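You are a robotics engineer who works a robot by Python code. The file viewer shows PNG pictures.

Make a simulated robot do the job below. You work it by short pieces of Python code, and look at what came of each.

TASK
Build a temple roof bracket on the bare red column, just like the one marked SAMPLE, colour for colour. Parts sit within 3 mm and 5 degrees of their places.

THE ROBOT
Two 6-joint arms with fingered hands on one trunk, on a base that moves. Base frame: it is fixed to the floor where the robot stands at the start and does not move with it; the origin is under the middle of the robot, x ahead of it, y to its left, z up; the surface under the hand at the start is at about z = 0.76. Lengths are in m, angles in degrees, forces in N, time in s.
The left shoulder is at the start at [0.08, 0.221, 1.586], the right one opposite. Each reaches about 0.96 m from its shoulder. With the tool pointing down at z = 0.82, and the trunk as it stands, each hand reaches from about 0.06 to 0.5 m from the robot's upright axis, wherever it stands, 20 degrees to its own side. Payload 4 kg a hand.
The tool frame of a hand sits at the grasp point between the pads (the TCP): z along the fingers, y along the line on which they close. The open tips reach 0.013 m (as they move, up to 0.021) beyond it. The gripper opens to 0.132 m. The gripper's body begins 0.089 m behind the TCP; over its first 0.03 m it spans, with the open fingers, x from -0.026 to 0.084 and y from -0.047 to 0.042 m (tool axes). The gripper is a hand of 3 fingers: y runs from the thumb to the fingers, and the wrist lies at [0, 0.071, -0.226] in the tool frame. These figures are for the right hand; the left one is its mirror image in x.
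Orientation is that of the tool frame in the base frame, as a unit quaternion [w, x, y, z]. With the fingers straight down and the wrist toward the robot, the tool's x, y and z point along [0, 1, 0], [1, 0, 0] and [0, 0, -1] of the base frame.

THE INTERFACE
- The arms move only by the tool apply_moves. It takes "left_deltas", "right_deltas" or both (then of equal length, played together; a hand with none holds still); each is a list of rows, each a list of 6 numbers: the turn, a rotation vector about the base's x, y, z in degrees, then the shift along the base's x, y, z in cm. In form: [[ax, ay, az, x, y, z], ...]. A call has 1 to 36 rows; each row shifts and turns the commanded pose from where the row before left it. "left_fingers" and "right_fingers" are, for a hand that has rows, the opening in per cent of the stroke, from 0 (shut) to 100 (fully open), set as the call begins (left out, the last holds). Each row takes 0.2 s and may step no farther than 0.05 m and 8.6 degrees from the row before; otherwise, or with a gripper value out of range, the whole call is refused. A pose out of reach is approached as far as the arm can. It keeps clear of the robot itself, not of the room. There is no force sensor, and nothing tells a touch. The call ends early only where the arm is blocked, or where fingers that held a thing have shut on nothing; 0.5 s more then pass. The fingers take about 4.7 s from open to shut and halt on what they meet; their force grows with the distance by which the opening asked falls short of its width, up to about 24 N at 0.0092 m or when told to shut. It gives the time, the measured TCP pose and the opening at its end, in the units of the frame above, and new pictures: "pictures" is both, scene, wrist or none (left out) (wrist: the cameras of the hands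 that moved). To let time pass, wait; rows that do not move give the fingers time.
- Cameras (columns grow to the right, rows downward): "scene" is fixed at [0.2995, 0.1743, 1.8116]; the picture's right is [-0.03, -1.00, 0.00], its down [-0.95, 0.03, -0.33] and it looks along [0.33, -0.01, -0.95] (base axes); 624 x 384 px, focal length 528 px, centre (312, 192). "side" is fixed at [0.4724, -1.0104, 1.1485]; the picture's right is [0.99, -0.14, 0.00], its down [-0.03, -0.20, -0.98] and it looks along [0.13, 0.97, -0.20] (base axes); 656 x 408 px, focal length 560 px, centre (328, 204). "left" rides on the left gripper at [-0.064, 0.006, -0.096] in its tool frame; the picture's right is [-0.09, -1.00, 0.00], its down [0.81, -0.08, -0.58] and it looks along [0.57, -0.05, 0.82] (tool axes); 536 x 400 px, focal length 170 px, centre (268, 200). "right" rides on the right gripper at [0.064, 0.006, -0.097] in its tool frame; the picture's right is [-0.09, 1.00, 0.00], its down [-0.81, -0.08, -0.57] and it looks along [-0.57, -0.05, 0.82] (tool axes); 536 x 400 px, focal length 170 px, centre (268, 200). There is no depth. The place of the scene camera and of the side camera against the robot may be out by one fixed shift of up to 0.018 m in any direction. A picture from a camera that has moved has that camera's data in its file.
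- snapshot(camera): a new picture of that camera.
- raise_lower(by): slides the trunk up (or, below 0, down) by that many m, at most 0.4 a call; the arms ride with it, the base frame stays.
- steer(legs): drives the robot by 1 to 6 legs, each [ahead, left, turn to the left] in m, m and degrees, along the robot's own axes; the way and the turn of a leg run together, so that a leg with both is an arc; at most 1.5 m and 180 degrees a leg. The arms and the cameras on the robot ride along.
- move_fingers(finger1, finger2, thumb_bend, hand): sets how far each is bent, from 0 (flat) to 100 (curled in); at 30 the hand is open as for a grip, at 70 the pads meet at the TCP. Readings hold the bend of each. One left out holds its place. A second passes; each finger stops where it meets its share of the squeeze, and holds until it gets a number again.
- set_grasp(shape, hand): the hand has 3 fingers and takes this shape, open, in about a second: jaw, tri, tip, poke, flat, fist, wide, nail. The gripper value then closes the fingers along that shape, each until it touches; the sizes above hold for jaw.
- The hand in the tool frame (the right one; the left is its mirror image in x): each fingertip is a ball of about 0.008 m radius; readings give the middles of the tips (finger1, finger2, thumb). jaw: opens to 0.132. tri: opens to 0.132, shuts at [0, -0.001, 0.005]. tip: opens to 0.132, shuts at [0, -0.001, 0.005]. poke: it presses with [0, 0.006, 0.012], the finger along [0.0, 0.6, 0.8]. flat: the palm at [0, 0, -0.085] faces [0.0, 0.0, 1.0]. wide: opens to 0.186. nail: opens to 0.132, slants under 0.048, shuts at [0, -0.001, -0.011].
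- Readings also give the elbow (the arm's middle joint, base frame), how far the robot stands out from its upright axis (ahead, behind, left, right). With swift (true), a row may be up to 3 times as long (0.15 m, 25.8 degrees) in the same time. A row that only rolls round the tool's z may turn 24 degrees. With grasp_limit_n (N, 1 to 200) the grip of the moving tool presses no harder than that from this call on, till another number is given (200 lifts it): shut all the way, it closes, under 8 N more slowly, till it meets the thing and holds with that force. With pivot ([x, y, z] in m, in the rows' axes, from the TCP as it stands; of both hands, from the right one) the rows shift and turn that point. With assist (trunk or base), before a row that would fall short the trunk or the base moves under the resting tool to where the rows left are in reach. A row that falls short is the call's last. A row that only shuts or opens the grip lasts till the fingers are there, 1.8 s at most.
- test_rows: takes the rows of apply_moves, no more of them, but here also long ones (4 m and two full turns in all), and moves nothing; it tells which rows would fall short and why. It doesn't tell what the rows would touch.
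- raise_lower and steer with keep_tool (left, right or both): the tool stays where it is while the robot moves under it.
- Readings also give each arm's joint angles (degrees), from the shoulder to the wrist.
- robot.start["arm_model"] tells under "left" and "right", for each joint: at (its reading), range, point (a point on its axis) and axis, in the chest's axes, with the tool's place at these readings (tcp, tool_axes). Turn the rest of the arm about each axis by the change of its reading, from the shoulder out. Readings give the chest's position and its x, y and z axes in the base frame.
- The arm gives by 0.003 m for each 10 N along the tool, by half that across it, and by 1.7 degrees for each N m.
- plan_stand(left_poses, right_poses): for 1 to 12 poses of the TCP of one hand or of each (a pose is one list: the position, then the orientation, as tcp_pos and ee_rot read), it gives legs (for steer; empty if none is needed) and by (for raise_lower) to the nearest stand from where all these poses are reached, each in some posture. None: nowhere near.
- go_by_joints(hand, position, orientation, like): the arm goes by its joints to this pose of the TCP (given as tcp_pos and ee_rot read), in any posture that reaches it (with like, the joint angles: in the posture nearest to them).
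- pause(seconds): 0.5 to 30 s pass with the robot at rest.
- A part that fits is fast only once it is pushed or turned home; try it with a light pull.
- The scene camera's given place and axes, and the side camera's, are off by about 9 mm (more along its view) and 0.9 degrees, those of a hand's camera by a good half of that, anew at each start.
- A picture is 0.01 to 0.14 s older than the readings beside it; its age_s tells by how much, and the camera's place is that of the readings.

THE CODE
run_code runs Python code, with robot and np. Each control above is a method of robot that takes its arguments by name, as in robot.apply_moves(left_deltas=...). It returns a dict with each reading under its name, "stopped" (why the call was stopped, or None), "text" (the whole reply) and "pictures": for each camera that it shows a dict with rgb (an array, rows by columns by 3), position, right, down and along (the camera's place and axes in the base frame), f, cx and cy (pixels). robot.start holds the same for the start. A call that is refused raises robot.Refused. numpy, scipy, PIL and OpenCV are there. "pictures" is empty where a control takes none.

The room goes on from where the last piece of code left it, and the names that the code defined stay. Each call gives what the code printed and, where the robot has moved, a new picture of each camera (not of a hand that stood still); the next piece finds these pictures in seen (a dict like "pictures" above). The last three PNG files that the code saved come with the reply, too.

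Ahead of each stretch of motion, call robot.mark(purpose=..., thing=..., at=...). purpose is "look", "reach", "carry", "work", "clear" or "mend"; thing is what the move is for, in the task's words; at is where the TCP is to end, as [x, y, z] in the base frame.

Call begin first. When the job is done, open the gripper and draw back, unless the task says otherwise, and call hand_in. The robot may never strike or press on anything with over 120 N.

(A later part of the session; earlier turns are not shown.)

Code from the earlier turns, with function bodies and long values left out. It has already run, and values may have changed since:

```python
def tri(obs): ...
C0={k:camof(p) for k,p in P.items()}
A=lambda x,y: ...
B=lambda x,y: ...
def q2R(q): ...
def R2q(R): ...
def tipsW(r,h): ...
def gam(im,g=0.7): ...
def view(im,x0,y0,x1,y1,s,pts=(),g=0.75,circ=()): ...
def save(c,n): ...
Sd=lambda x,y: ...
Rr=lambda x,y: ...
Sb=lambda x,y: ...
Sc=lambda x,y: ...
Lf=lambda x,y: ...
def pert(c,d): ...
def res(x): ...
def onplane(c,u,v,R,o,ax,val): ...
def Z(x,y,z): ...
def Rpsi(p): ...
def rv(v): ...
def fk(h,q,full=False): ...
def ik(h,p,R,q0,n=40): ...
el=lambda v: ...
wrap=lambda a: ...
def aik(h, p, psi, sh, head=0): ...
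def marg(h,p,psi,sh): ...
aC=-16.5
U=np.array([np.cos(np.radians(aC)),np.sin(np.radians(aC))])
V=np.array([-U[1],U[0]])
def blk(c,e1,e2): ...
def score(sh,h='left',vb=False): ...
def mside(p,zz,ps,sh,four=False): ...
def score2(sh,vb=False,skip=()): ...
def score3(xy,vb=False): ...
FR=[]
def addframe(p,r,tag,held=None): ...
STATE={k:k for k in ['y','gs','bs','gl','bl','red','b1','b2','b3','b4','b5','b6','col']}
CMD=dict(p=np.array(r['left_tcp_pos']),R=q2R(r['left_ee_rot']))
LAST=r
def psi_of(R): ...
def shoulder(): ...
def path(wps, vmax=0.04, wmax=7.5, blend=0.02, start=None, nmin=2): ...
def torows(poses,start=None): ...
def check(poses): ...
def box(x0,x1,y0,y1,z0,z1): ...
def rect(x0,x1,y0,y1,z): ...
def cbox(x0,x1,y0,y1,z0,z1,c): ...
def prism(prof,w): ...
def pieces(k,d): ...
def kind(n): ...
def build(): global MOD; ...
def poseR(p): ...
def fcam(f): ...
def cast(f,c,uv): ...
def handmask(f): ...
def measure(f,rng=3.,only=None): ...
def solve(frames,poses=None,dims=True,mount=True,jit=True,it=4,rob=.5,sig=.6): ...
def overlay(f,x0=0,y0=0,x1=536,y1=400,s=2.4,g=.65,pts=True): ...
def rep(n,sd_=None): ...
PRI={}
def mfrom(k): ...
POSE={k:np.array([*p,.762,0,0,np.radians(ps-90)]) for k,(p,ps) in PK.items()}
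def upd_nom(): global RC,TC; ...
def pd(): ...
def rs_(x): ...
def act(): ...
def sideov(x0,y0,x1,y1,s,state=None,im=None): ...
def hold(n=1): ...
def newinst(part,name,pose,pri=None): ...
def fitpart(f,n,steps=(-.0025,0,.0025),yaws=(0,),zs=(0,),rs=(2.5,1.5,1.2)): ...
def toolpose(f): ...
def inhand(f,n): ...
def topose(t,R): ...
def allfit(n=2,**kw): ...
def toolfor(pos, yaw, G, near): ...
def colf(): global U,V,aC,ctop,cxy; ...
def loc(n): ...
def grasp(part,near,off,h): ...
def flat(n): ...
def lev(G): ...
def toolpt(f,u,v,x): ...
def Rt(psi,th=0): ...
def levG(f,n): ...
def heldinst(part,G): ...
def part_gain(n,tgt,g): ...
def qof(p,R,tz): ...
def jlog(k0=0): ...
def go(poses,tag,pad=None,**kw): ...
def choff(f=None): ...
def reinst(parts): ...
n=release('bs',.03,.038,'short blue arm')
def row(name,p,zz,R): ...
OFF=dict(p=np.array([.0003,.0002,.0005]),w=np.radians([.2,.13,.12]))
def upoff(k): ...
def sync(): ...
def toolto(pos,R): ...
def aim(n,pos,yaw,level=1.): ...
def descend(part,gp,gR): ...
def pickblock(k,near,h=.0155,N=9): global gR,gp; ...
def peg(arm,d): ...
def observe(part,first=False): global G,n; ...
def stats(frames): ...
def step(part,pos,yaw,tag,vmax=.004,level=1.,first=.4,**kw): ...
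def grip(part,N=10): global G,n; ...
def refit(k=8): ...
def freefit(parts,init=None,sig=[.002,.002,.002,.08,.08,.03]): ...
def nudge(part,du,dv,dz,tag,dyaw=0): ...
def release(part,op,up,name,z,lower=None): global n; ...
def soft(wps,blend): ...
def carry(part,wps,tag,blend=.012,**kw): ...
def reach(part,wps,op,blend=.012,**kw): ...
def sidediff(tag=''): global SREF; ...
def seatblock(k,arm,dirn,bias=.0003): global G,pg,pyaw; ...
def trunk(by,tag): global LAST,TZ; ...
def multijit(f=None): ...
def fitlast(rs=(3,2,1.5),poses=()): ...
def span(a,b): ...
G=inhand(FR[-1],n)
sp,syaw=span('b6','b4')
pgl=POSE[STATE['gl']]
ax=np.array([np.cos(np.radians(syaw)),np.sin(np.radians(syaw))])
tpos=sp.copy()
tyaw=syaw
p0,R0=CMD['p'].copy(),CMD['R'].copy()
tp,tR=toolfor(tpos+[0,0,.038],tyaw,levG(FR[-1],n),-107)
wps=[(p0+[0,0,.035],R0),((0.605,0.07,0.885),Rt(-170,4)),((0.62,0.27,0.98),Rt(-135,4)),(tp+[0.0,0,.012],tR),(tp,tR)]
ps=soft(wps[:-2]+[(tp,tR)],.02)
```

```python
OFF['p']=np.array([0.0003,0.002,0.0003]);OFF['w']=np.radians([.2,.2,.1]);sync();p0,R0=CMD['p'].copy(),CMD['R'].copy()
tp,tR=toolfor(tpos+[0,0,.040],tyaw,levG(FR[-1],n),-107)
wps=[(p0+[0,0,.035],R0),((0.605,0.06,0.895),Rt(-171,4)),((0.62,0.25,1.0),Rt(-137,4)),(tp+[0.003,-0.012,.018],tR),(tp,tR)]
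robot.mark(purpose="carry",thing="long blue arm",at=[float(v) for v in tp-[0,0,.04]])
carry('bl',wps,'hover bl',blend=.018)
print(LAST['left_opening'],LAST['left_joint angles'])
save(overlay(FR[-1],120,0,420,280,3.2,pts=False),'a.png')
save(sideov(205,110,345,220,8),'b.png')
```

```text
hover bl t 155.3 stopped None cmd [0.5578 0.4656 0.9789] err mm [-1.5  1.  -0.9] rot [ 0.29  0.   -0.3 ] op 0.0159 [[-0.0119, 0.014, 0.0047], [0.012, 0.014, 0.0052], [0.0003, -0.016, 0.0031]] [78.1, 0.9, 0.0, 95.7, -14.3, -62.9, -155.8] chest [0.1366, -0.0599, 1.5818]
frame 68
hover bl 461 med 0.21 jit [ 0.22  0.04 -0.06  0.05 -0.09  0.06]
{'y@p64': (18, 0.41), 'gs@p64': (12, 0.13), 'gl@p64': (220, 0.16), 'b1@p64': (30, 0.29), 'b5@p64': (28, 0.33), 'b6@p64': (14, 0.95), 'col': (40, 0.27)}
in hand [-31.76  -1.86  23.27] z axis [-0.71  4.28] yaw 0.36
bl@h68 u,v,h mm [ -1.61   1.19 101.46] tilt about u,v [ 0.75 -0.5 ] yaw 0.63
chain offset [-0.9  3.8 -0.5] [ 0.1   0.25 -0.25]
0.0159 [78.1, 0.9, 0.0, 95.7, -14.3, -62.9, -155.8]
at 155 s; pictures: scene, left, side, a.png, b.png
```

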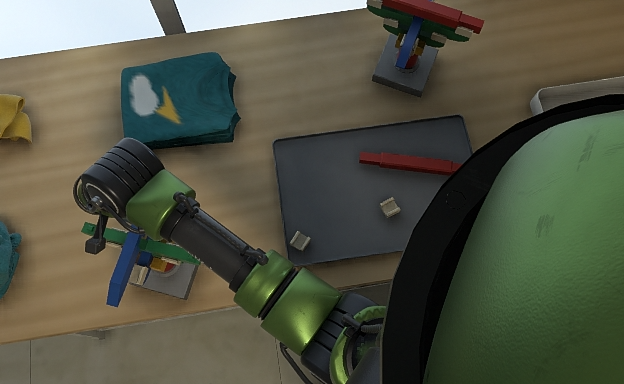

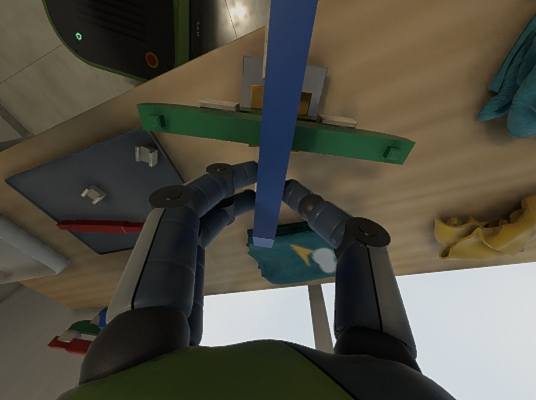

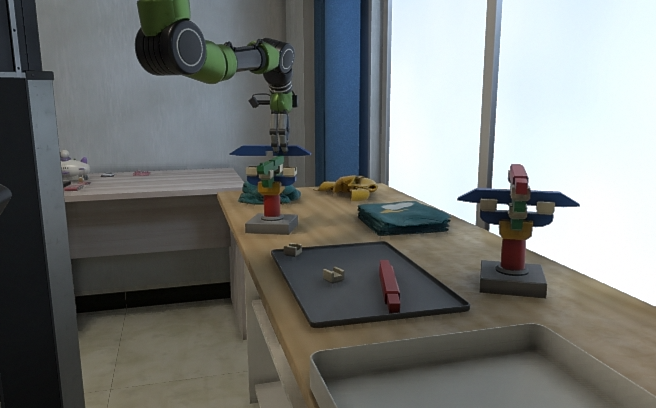

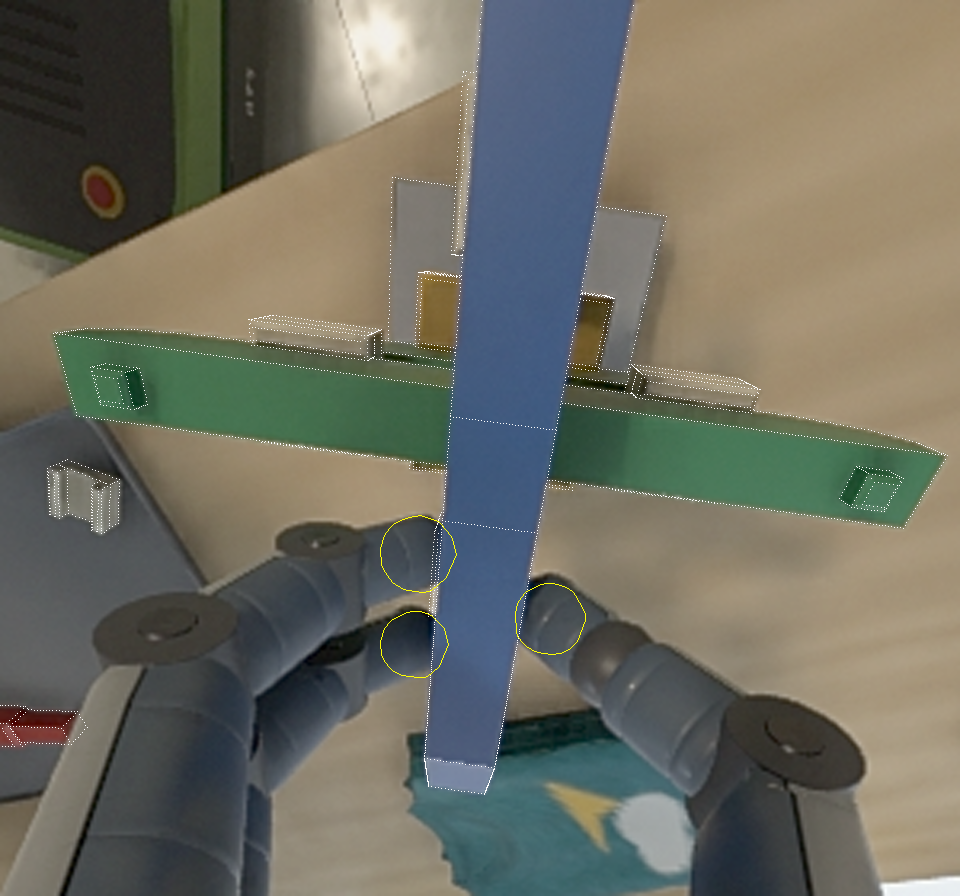

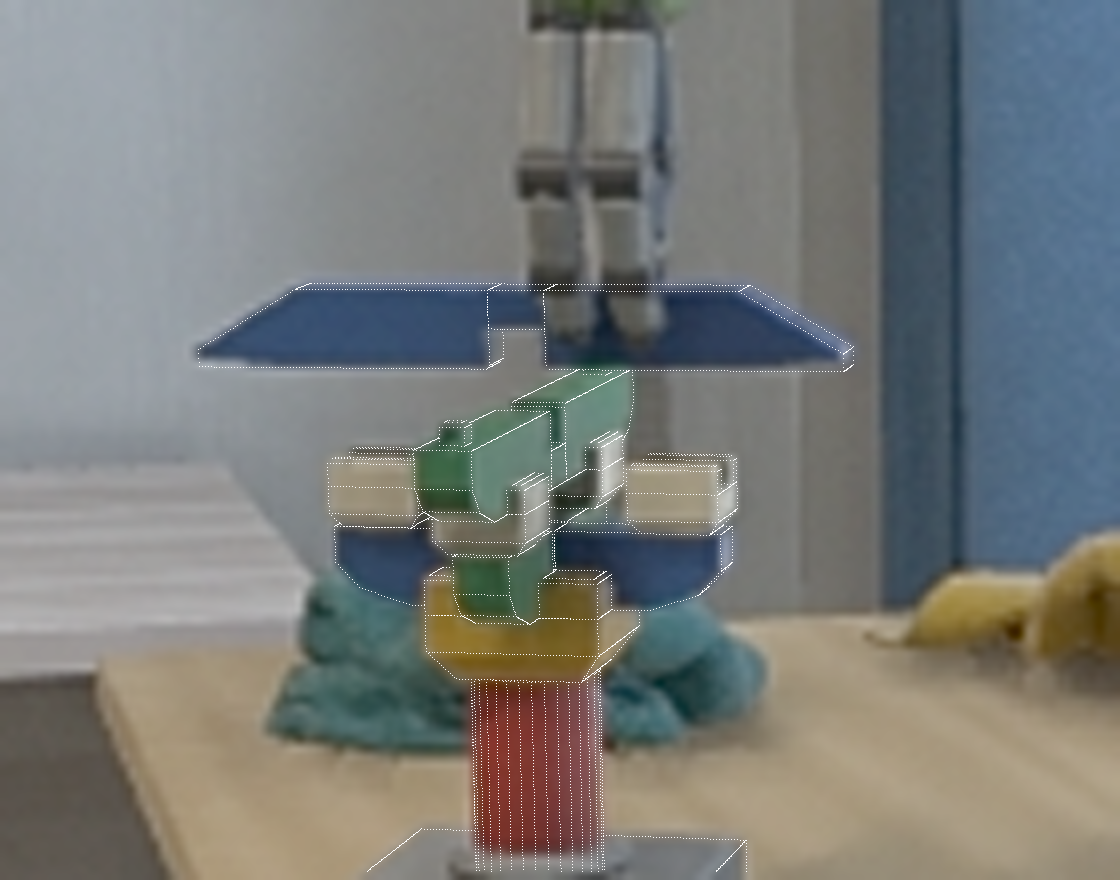

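```python
def avgshot(cam,k=6):
    return np.mean([robot.snapshot(camera=cam)['pictures'][cam]['rgb'].astype(float) for _ in range(k)],0).round().astype(np.uint8)
def sideonly(parts,im,cam='side',sig=(.003,.0001,.003,.001,.02,.001)):
    st=dict(STATE);out=[]
    for k in parts:
        nn=k+'@s';POSE[nn]=POSE[STATE[k]].copy();PRI[nn]=(POSE[nn].copy(),np.array(sig));st[k]=nn;out.append(nn)
    fs=dict(name=cam,cam=C0[cam],rgb=im,state=st,use=out,tag=cam)
    for rg in (1.5,1.3,1.3):
        measure(fs,rg);s=solve([fs],poses=out,dims=False,mount=False,rob=rg/3)
    for k,nn in zip(parts,out):
        d=POSE[nn]-POSE[STATE[k]];print(k,'minus model u,v,z',np.round(np.array([d[:2]@U,d[:2]@V,d[2]])*1e3,2),np.round(np.degrees(d[3:]),2),len(fs['obs'].get(nn,{'r':[]})['r']),fs.get('jit'))
    return fs
ims=avgshot('side')
fs=sideonly(['bl','gl','bs','y','b6','b4'],ims)
imc=avgshot('scene')
save(sideov(245,135,300,185,18,im=ims),'b.png')
f=dict(name='scene',cam=C0['scene'],rgb=imc,state=dict(STATE));save(overlay(f,70,200,220,320,7,pts=False),'a.png')
```

```text
bl minus model u,v,z [-0.01 -0.    0.63] [-0.   -0.09  0.  ] 32 [0. 0. 0. 0. 0. 0.]
gl minus model u,v,z [-0.24 -0.07  0.18] [ 0.   -0.14 -0.  ] 27 [0. 0. 0. 0. 0. 0.]
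bs minus model u,v,z [ 0.19  0.06 -0.11] [-0.  -0.2  0. ] 8 [0. 0. 0. 0. 0. 0.]
y minus model u,v,z [-0.22 -0.07 -0.38] [0.   0.01 0.  ] 14 [0. 0. 0. 0. 0. 0.]
b6 minus model u,v,z [-0.15 -0.05  0.45] [-0.    0.01 -0.  ] 4 [0. 0. 0. 0. 0. 0.]
b4 minus model u,v,z [ 0.05  0.02 -0.06] [ 0.    0.01 -0.  ] 4 [0. 0. 0. 0. 0. 0.]
at 155 s; pictures: b.png, a.png
```

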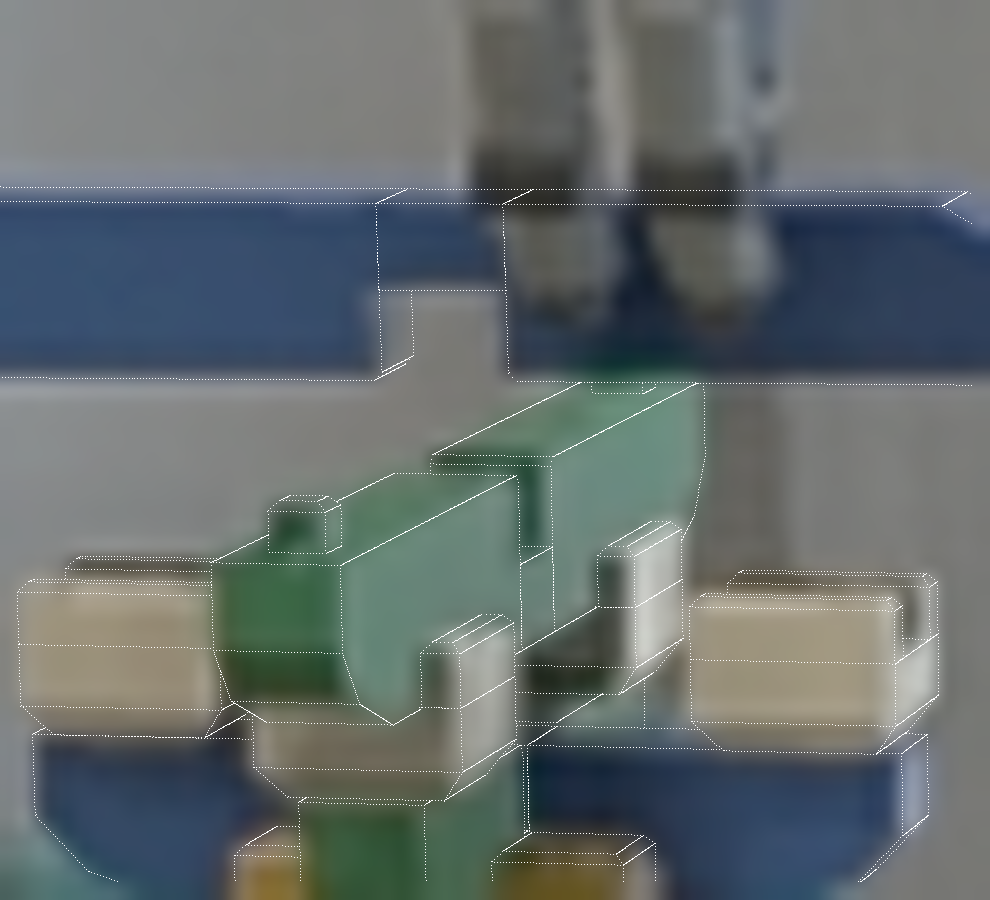

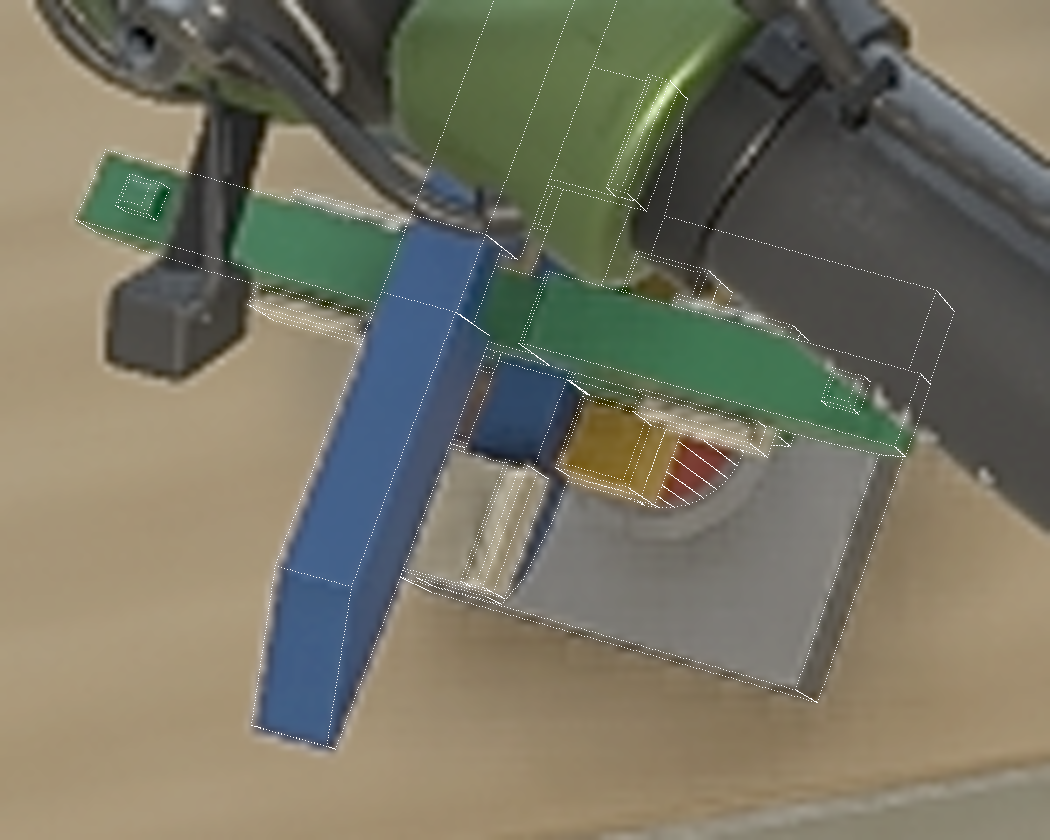

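```python
tpos2=tpos+np.r_[0.0002*V-0.0001*U,0]
d=step('bl',tpos2+[0,0,.0165],tyaw-.1,'bl near',vmax=.005,level=.85,first=.4)
print(LAST['left_opening'],LAST['left_joint angles'])
ims=avgshot('side',4);fs=sideonly(['bl','gl'],ims)
save(overlay(FR[-1],120,0,420,280,3.2,pts=False),'a.png')
save(sideov(225,130,325,200,11,im=ims),'b.png')
```

```text
bl near t 157.0 stopped None cmd [0.5582 0.4656 0.9554] err mm [-0.4  0.  -1.3] rot [ 0.15 -0.07  0.49] op 0.0153 [[-0.0119, 0.014, 0.0047], [0.012, 0.014, 0.0052], [0.0003, -0.016, 0.0031]] [77.5, 1.5, 0.0, 91.3, -15.5, -60.0, -153.7] chest [0.1366, -0.0599, 1.5818]
frame 69
bl near 610 med 0.18 jit [ 1.3  -1.08 -0.14 -0.12 -0.04  0.05]
{'y@p64': (23, 0.17), 'gs@p64': (27, 0.12), 'gl@p64': (299, 0.15), 'b1@p64': (34, 0.21), 'b5@p64': (32, 0.16), 'b6@p64': (41, 0.4), 'col': (46, 0.19)}
in hand [-31.07  -2.43  23.66] z axis [-1.19  4.4 ] yaw 0.48
bl@h69 u,v,h mm [ 1.51 -0.38 77.7 ] tilt about u,v [ 0.39 -0.63] yaw 0.99
chain offset [-0.1  2.7 -1.1] [0.25 0.11 0.18]
>> off target u,v,z [ 1.25  0.03 -1.36]
0.0153 [77.5, 1.5, 0.0, 91.3, -15.5, -60.0, -153.7]
bl minus model u,v,z [0.29 0.09 0.45] [-0.   -0.14  0.  ] 20 [0. 0. 0. 0. 0. 0.]
gl minus model u,v,z [-0.12 -0.04 -0.06] [-0.    0.13 -0.  ] 18 [0. 0. 0. 0. 0. 0.]
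at 157 s; pictures: scene, left, side, a.png, b.png
```

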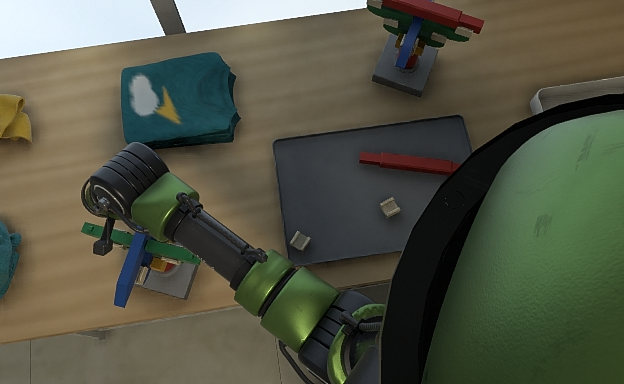

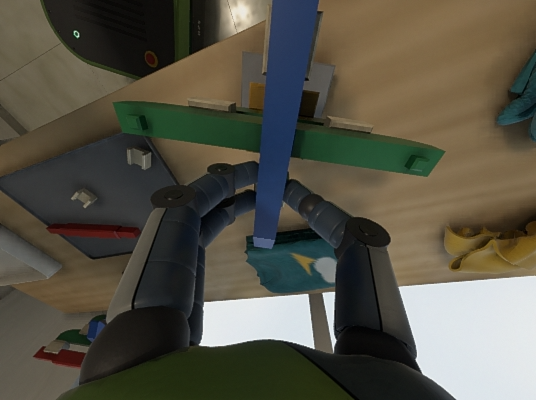

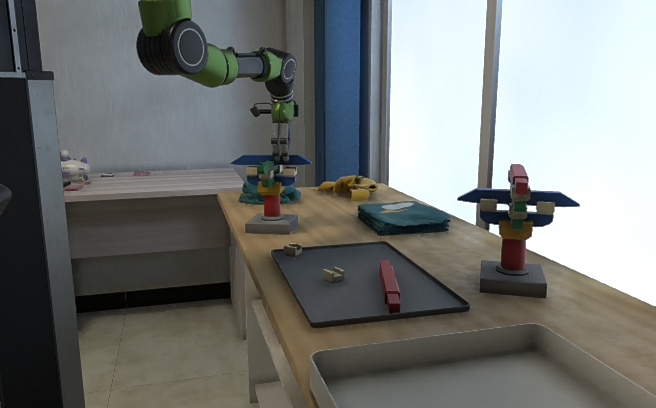

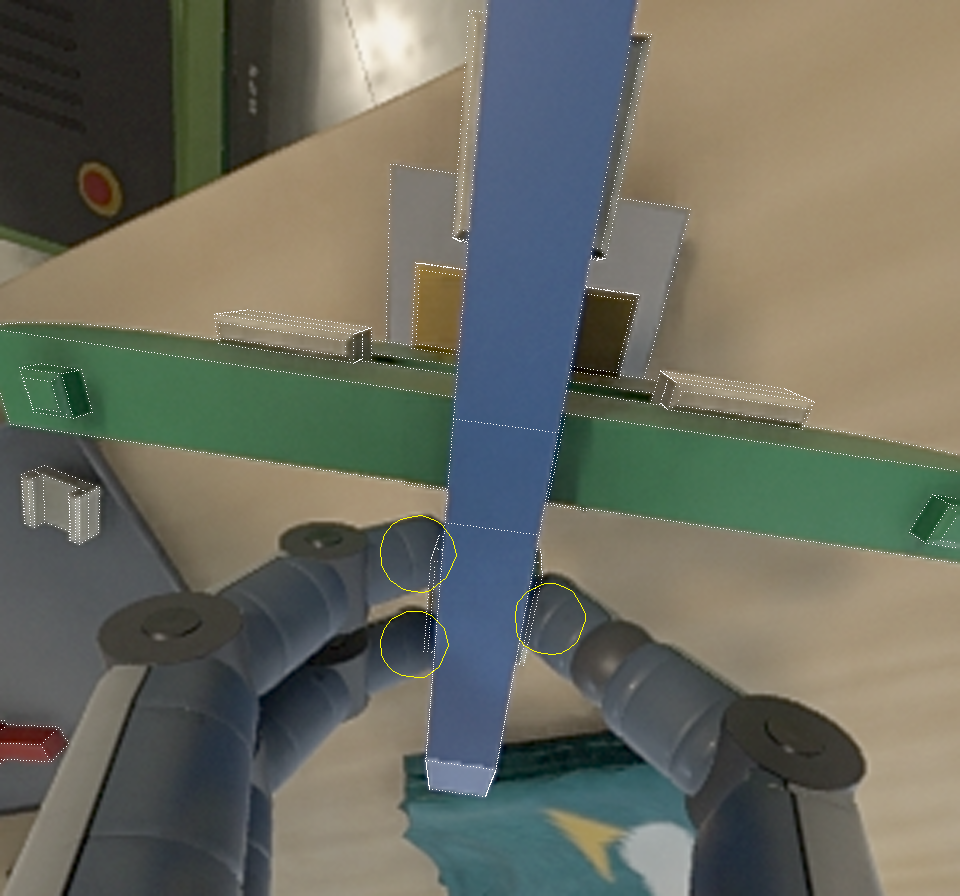

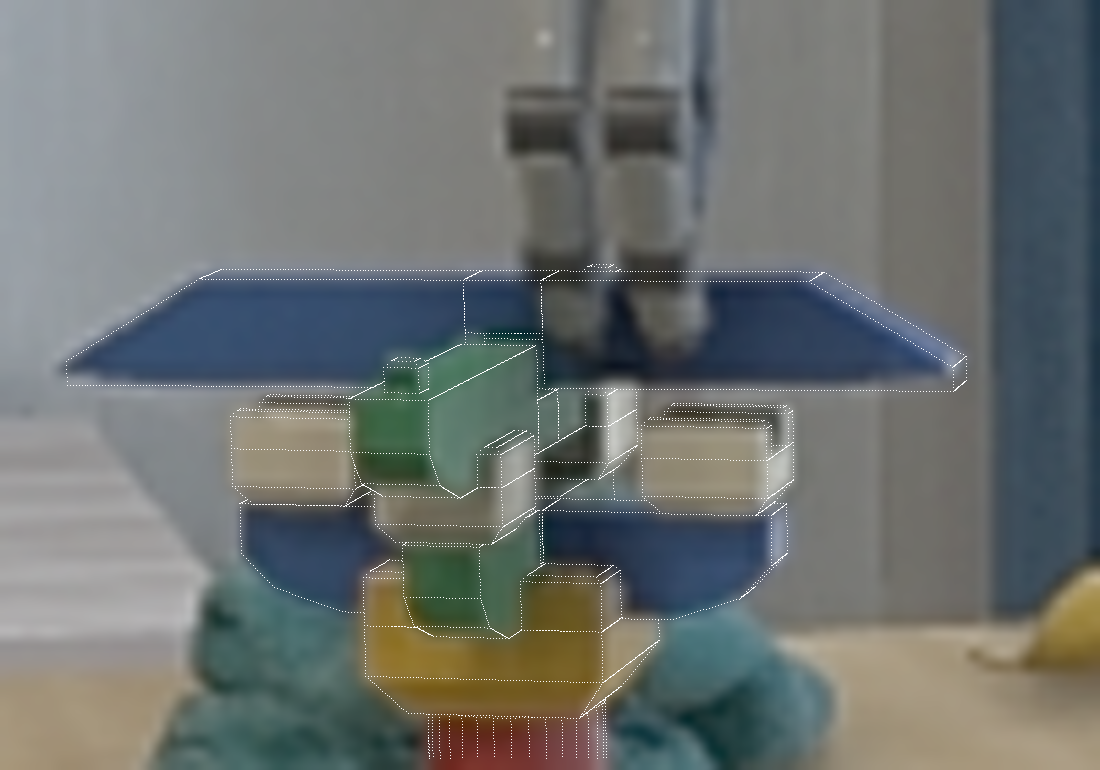

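```python
d=step('bl',tpos2+[0,0,.0075],tyaw-.1,'bl in',vmax=.003,level=.85,first=.05)
print(LAST['left_opening'],LAST['left_joint angles'])
ims=avgshot('side',4);fs=sideonly(['bl','gl'],ims)
save(overlay(FR[-1],120,0,420,280,3.2,pts=False),'a.png')
save(sideov(225,130,325,200,11,im=ims),'b.png')
```

```text
bl in t 158.3 stopped None cmd [0.5576 0.4653 0.9466] err mm [ 2.  -0.5  2.1] rot [ 0.25 -0.01 -0.32] op 0.0153 [[-0.0119, 0.014, 0.0047], [0.012, 0.014, 0.0052], [0.0003, -0.016, 0.0031]] [77.2, 1.7, 0.0, 89.8, -16.0, -59.0, -153.7] chest [0.1365, -0.0599, 1.5818]
frame 70
bl in 660 med 0.17 jit [ 0.18 -0.02 -1.35 -0.13 -0.04 -0.02]
{'y@p64': (36, 0.18), 'gs@p64': (28, 0.16), 'gl@p64': (323, 0.15), 'b1@p64': (35, 0.16), 'b4@p64': (4, 0.62), 'b5@p64': (35, 0.21), 'b6@p64': (42, 0.39), 'col': (47, 0.16)}
in hand [-31.34  -2.49  23.5 ] z axis [-1.23  4.49] yaw 0.57
bl@h70 u,v,h mm [ 1.52 -0.29 70.85] tilt about u,v [ 0.38 -0.17] yaw 0.36
chain offset [ 1.2  2.2 -0.3] [ 0.44  0.03 -0.19]
>> off target u,v,z [1.26 0.12 0.79]
0.0153 [77.2, 1.7, 0.0, 89.8, -16.0, -59.0, -153.7]
bl minus model u,v,z [0.08 0.02 0.51] [-0.   -0.01  0.  ] 22 [0. 0. 0. 0. 0. 0.]
gl minus model u,v,z [-0.33 -0.1   0.32] [-0.    0.08 -0.  ] 18 [0. 0. 0. 0. 0. 0.]
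at 158 s; pictures: scene, left, side, a.png, b.png
```

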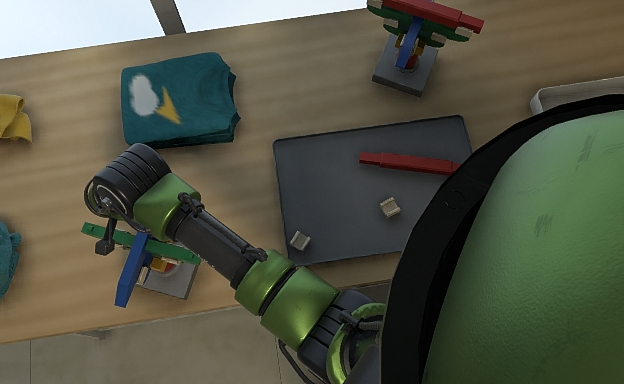

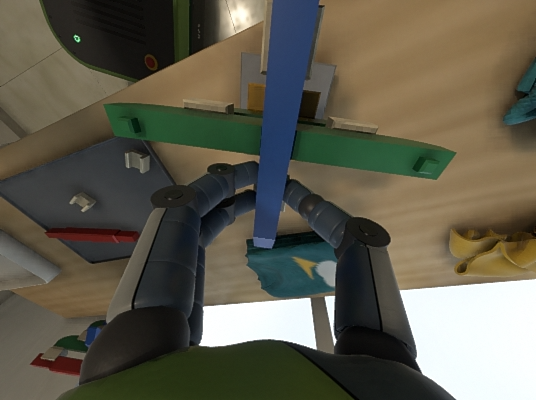

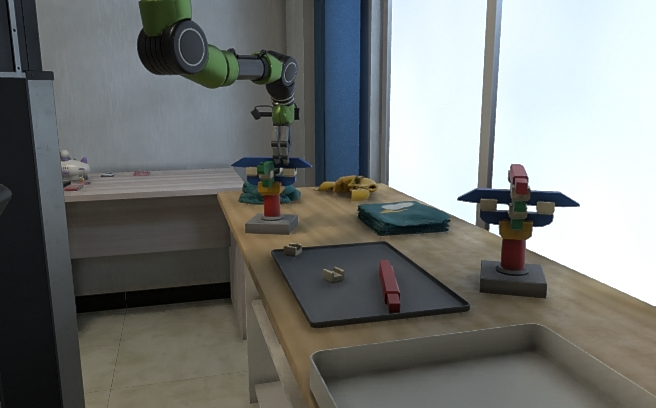

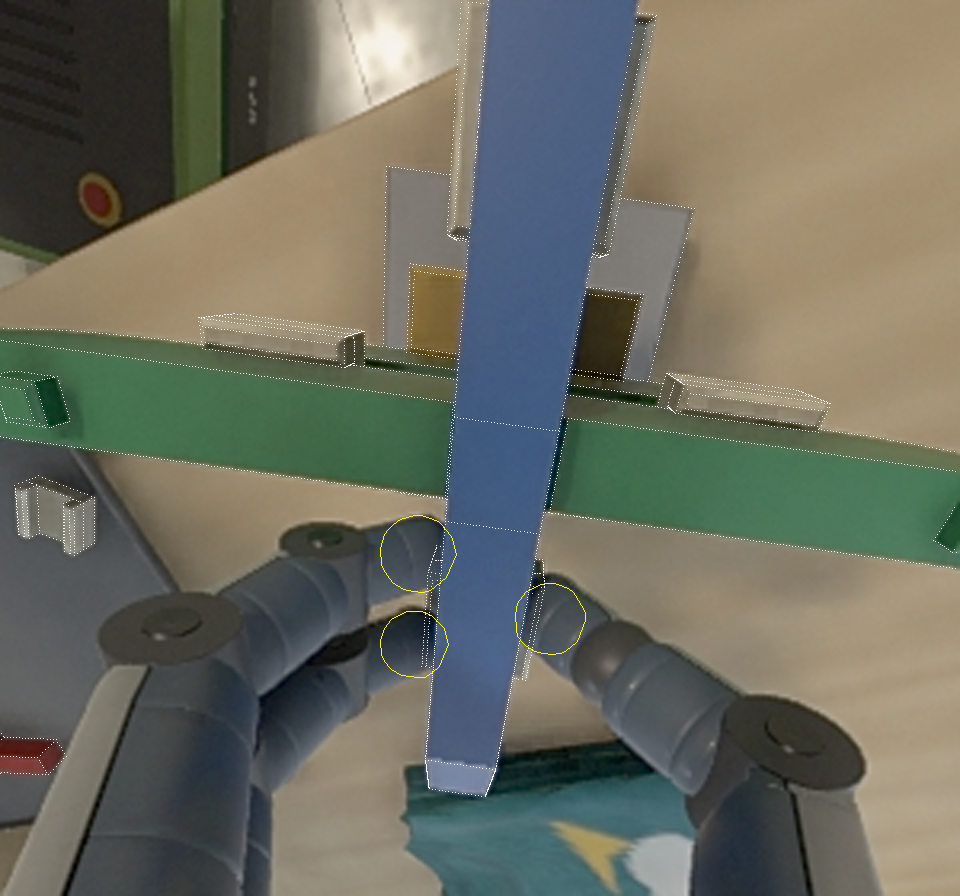

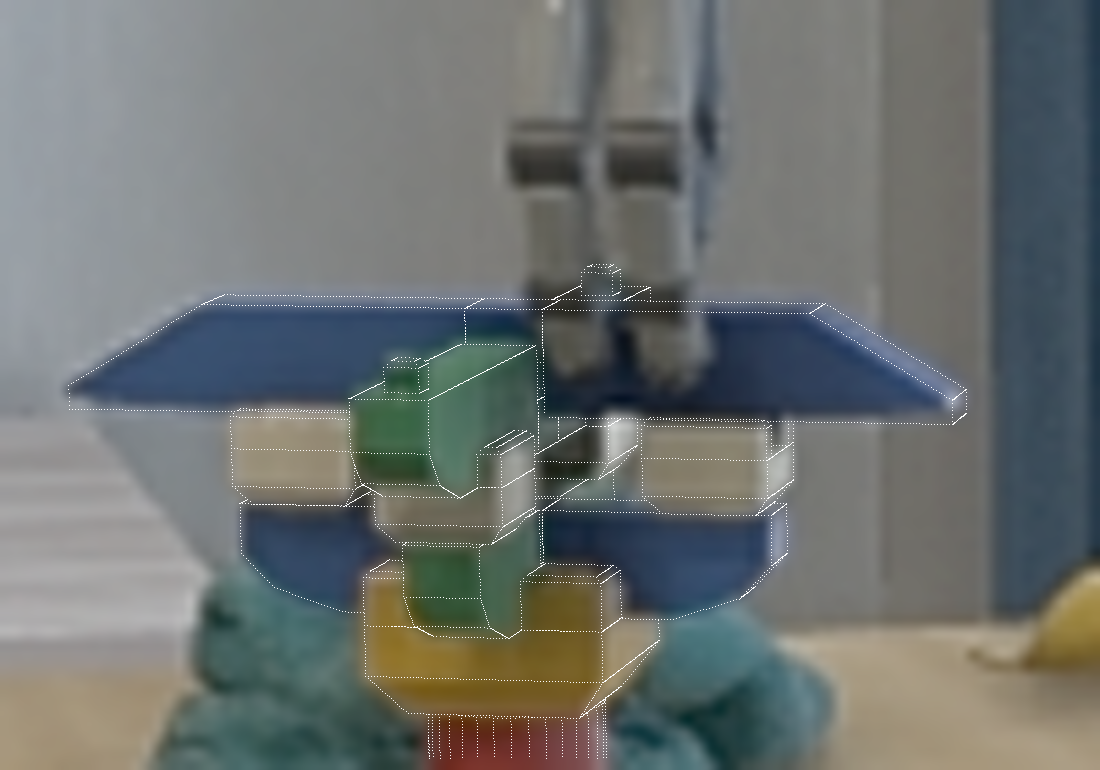

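```python
st0=dict(FR[-1]['state'])
out,fs=freefit(['gl','b6','b1','b5','y'])
FR[-1]['state']=st0
observe('bl')
save(overlay(FR[-1],230,0,350,110,8,pts=False),'a.png')
```

```text
bl in 835 med 0.14 jit [ 0.2   0.04 -1.47 -0.12 -0.04 -0.03]
side 37 med 0.15 jit [0. 0. 0. 0. 0. 0.]
gl@t70 u,v,h mm [ 0.35  0.03 62.57] tilt about u,v [-0.17 -0.14] yaw 0.03
   sd [0.15 0.19 0.2  0.18 0.23 0.05]
b6@t70 u,v,h mm [-49.8   -1.05  44.52] tilt about u,v [1.98 0.44] yaw 0.85
   sd [0.79 1.06 0.92 3.07 2.18 0.73]
b1@t70 u,v,h mm [ 0.04 49.34 48.62] tilt about u,v [-0.21  0.45] yaw 0.05
   sd [0.38 0.7  1.62 2.77 1.44 0.7 ]
b5@t70 u,v,h mm [  0.14 -51.03  48.02] tilt about u,v [-0.18  0.68] yaw 0.18
   sd [0.3  0.64 1.43 2.8  1.17 0.71]
y@t70 u,v,h mm [-0.14 -0.2  -0.  ] tilt about u,v [ 0.43 -0.01] yaw -0.11
   sd [1.05 1.26 0.86 2.4  1.85 0.46]
bl in 661 med 0.17 jit [ 0.18 -0.02 -1.35 -0.13 -0.04 -0.02]
{'y@p64': (36, 0.18), 'gs@p64': (29, 0.16), 'gl@p64': (323, 0.15), 'b1@p64': (35, 0.16), 'b4@p64': (4, 0.62), 'b5@p64': (35, 0.21), 'b6@p64': (42, 0.39), 'col': (47, 0.16)}
in hand [-31.39  -2.51  23.49] z axis [-1.24  4.53] yaw 0.57
bl@h70 u,v,h mm [ 1.47 -0.28 70.86] tilt about u,v [ 0.42 -0.19] yaw 0.36
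at 158 s; pictures: a.png
```

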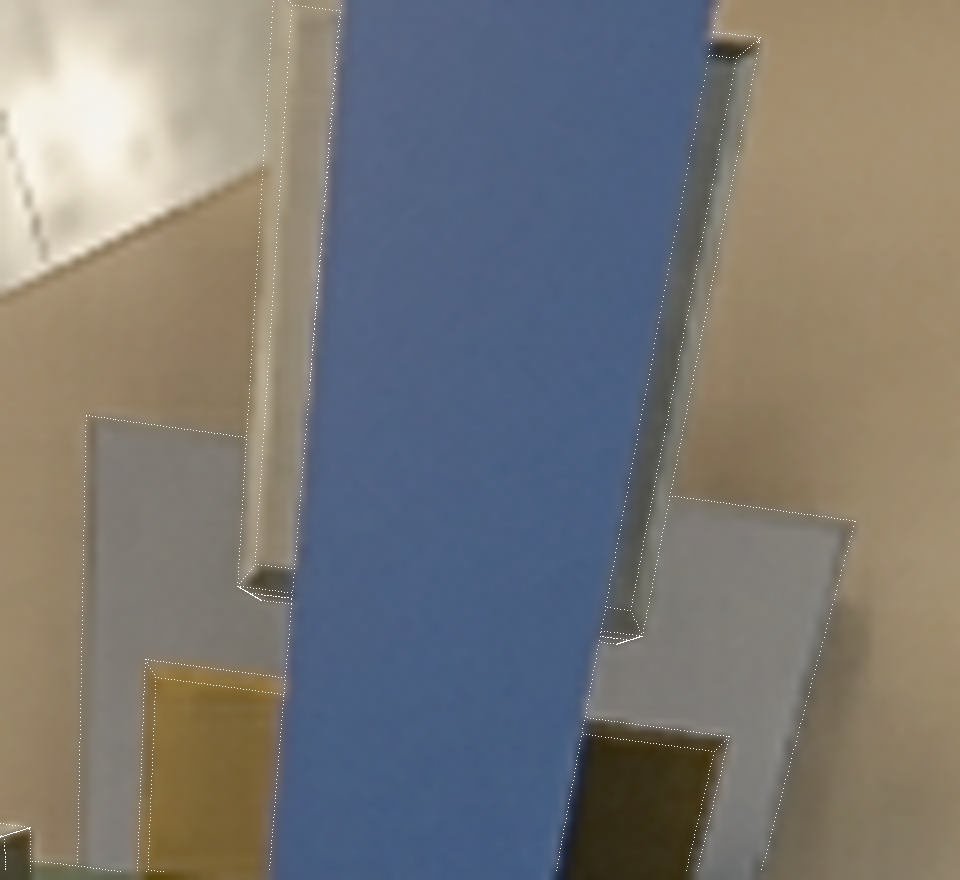

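```python
d=step('bl',tpos2+np.r_[.0005*U,.003],tyaw-.2,'bl on',vmax=.0025,level=.5,first=.2)
print(LAST['left_opening'],LAST['left_joint angles'])
ims=avgshot('side',4);fs=sideonly(['bl','gl'],ims)
save(overlay(FR[-1],120,0,420,280,3.2,pts=False),'a.png')
save(sideov(225,130,325,200,11,im=ims),'b.png')
```

```text
bl on t 159.4 stopped None cmd [0.5583 0.465  0.9419] err mm [ 0.6 -0.4 -0.4] rot [-0.36 -0.07  0.29] op 0.0153 [[-0.0119, 0.014, 0.0047], [0.012, 0.014, 0.0052], [0.0003, -0.016, 0.0031]] [77.4, 2.0, 0.0, 88.4, -16.0, -58.5, -153.0] chest [0.1366, -0.0599, 1.5818]
frame 71
bl on 742 med 0.26 jit [ 0.54  0.36  0.27 -0.1  -0.27  0.2 ]
{'y@p64': (38, 0.71), 'gs@p64': (31, 0.35), 'gl@p64': (350, 0.16), 'b1@p64': (72, 0.53), 'b4@p64': (4, 1.26), 'b5@p64': (61, 0.19), 'b6@p64': (29, 0.46), 'col': (47, 0.48)}
in hand [-31.65  -2.48  23.65] z axis [-1.35  4.44] yaw 0.51
bl@h71 u,v,h mm [ 1.15 -0.04 64.26] tilt about u,v [-0.17 -0.46] yaw 0.73
chain offset [ 1.6  2.7 -1.5] [ 0.04 -0.11 -0.11]
>> off target u,v,z [ 0.38  0.37 -1.3 ]
0.0153 [77.4, 2.0, 0.0, 88.4, -16.0, -58.5, -153.0]
bl minus model u,v,z [0.03 0.01 0.34] [-0.   -0.01  0.  ] 17 [0. 0. 0. 0. 0. 0.]
gl minus model u,v,z [-0.26 -0.08 -0.04] [-0.    0.15 -0.  ] 16 [0. 0. 0. 0. 0. 0.]
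at 159 s; pictures: scene, left, side, a.png, b.png
```

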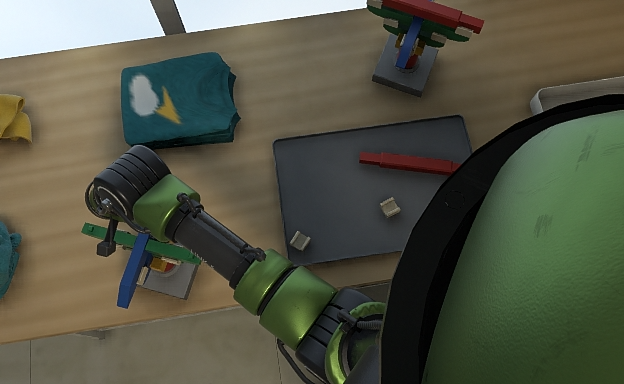

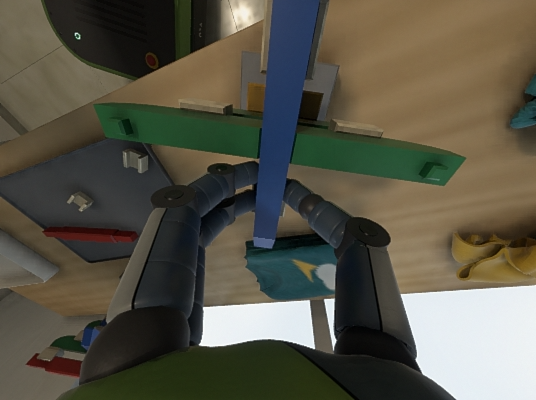

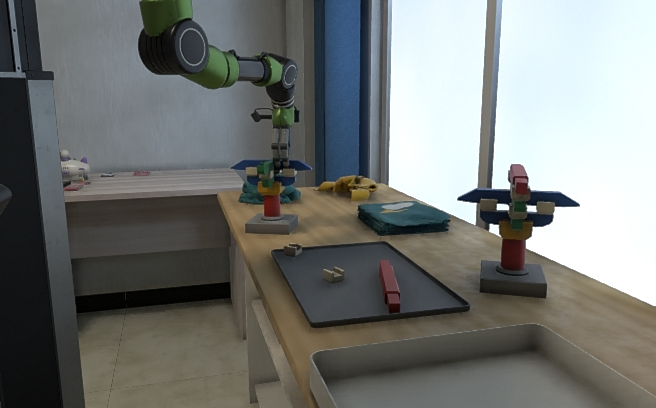

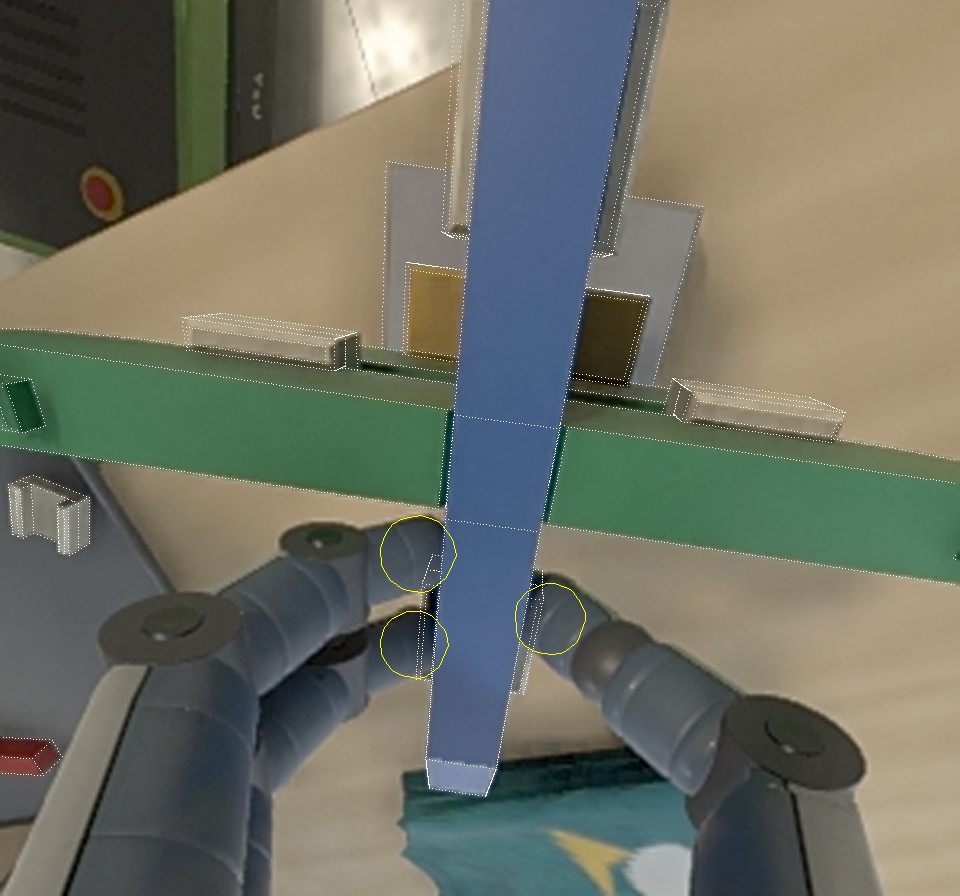

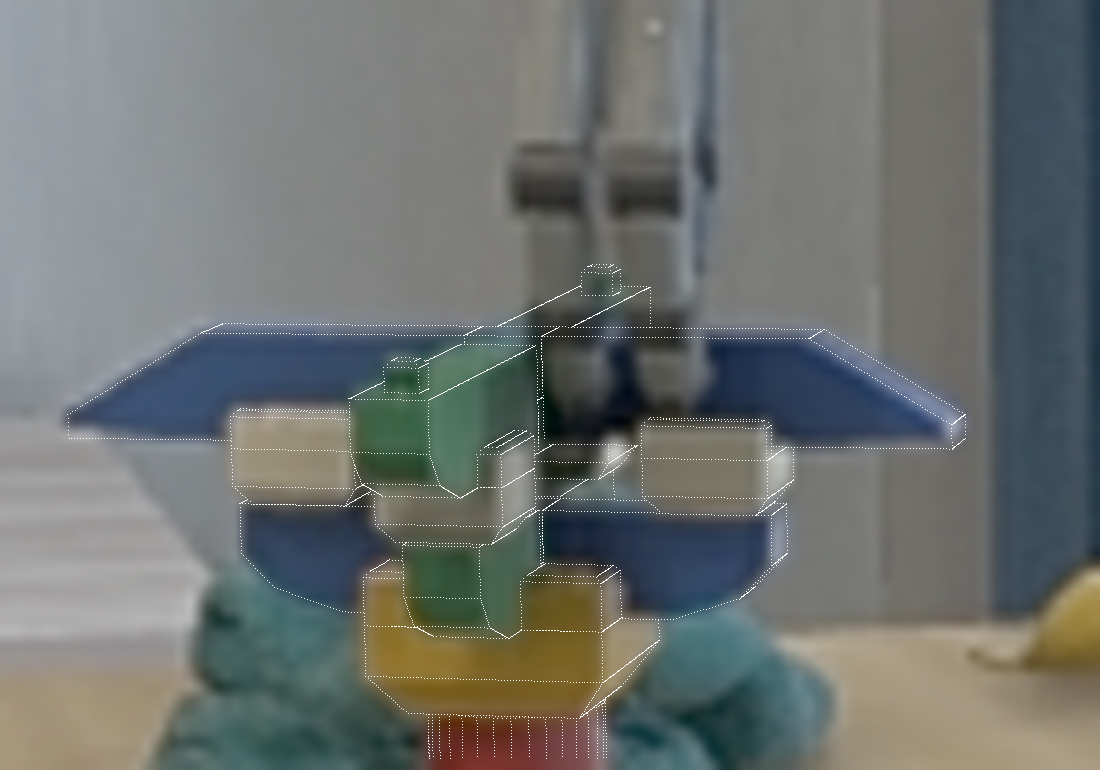

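```python
release('bl',0.027,0.045,'long blue arm',tpos[2],lower=[-.0002,0,-0.0015])
ims=avgshot('side',4);fs=sideonly(['bl','gl'],ims)
save(overlay(FR[-1],100,0,460,280,2.8,pts=False),'a.png')
save(sideov(225,130,325,200,11,im=ims),'b.png')
```

```text
seat t 160.3 stopped None cmd [0.5587 0.4653 0.9396] err mm [-1.   0.7  1.2] rot [-0.07  0.06  0.28] op 0.0153 [[-0.0119, 0.014, 0.0047], [0.012, 0.014, 0.0052], [0.0003, -0.016, 0.0031]] [77.6, 2.0, 0.0, 88.2, -16.0, -58.2, -153.2] chest [0.1366, -0.06, 1.5818]
open t 161.6 stopped None cmd [0.5587 0.4653 0.9396] err mm [-1.1  0.6  1.3] rot [-0.07  0.06  0.28] op 0.0266 [[-0.0115, 0.0215, 0.005], [0.0126, 0.0206, 0.0057], [0.0002, -0.0221, 0.0045]] [77.5, 2.0, 0.0, 88.2, -16.0, -58.2, -153.2] chest [0.1365, -0.06, 1.5818]
above bl t 163.0 stopped None cmd [0.5587 0.4653 0.9846] err mm [-0.4  0.5  2.1] rot [0.04 0.04 0.27] op 0.0278 [[-0.0115, 0.0215, 0.005], [0.0126, 0.0206, 0.0057], [0.0005, -0.023, 0.004]] [77.6, 1.8, 0.0, 96.2, -14.9, -65.6, -155.5] chest [0.1365, -0.0601, 1.5818]
frame 72
above bl 641 med 0.17 jit [-0.16  0.12  1.15  0.03 -0.17  0.12]
y@p72 u,v,h mm [-0.15 -0.32  0.43] tilt about u,v [-0.06 -0.02] yaw -0.21
gs@p72 u,v,h mm [ 0.19 -0.34 22.93] tilt about u,v [ 0.01 -0.01] yaw 0.31
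bs@p72 u,v,h mm [ 0.37 -0.32 22.63] tilt about u,v [ 0.   -0.01] yaw 0.6
b1@p72 u,v,h mm [ 0.04 49.71 48.6 ] tilt about u,v [ 0.01 -0.02] yaw 0.33
b5@p72 u,v,h mm [ -0.22 -50.79  48.78] tilt about u,v [ 0.01 -0.02] yaw 0.08
b6@p72 u,v,h mm [-49.18  -1.28  48.77] tilt about u,v [-0.02 -0.01] yaw 0.7
b4@p72 u,v,h mm [50.94  0.06 48.57] tilt about u,v [0.01 0.01] yaw 0.52
gl@p72 u,v,h mm [ 0.18 -0.46 62.8 ] tilt about u,v [-0.03 -0.01] yaw 0.43
bl@p72 u,v,h mm [ 0.75 -0.45 62.54] tilt about u,v [0.11 0.21] yaw 0.67
bl minus model u,v,z [-0.11 -0.03  0.25] [0.   0.02 0.  ] 16 [0. 0. 0. 0. 0. 0.]
gl minus model u,v,z [-0.73 -0.22 -0.26] [-0.    0.07  0.  ] 16 [0. 0. 0. 0. 0. 0.]
at 163 s; pictures: scene, left, side, a.png, b.png
```

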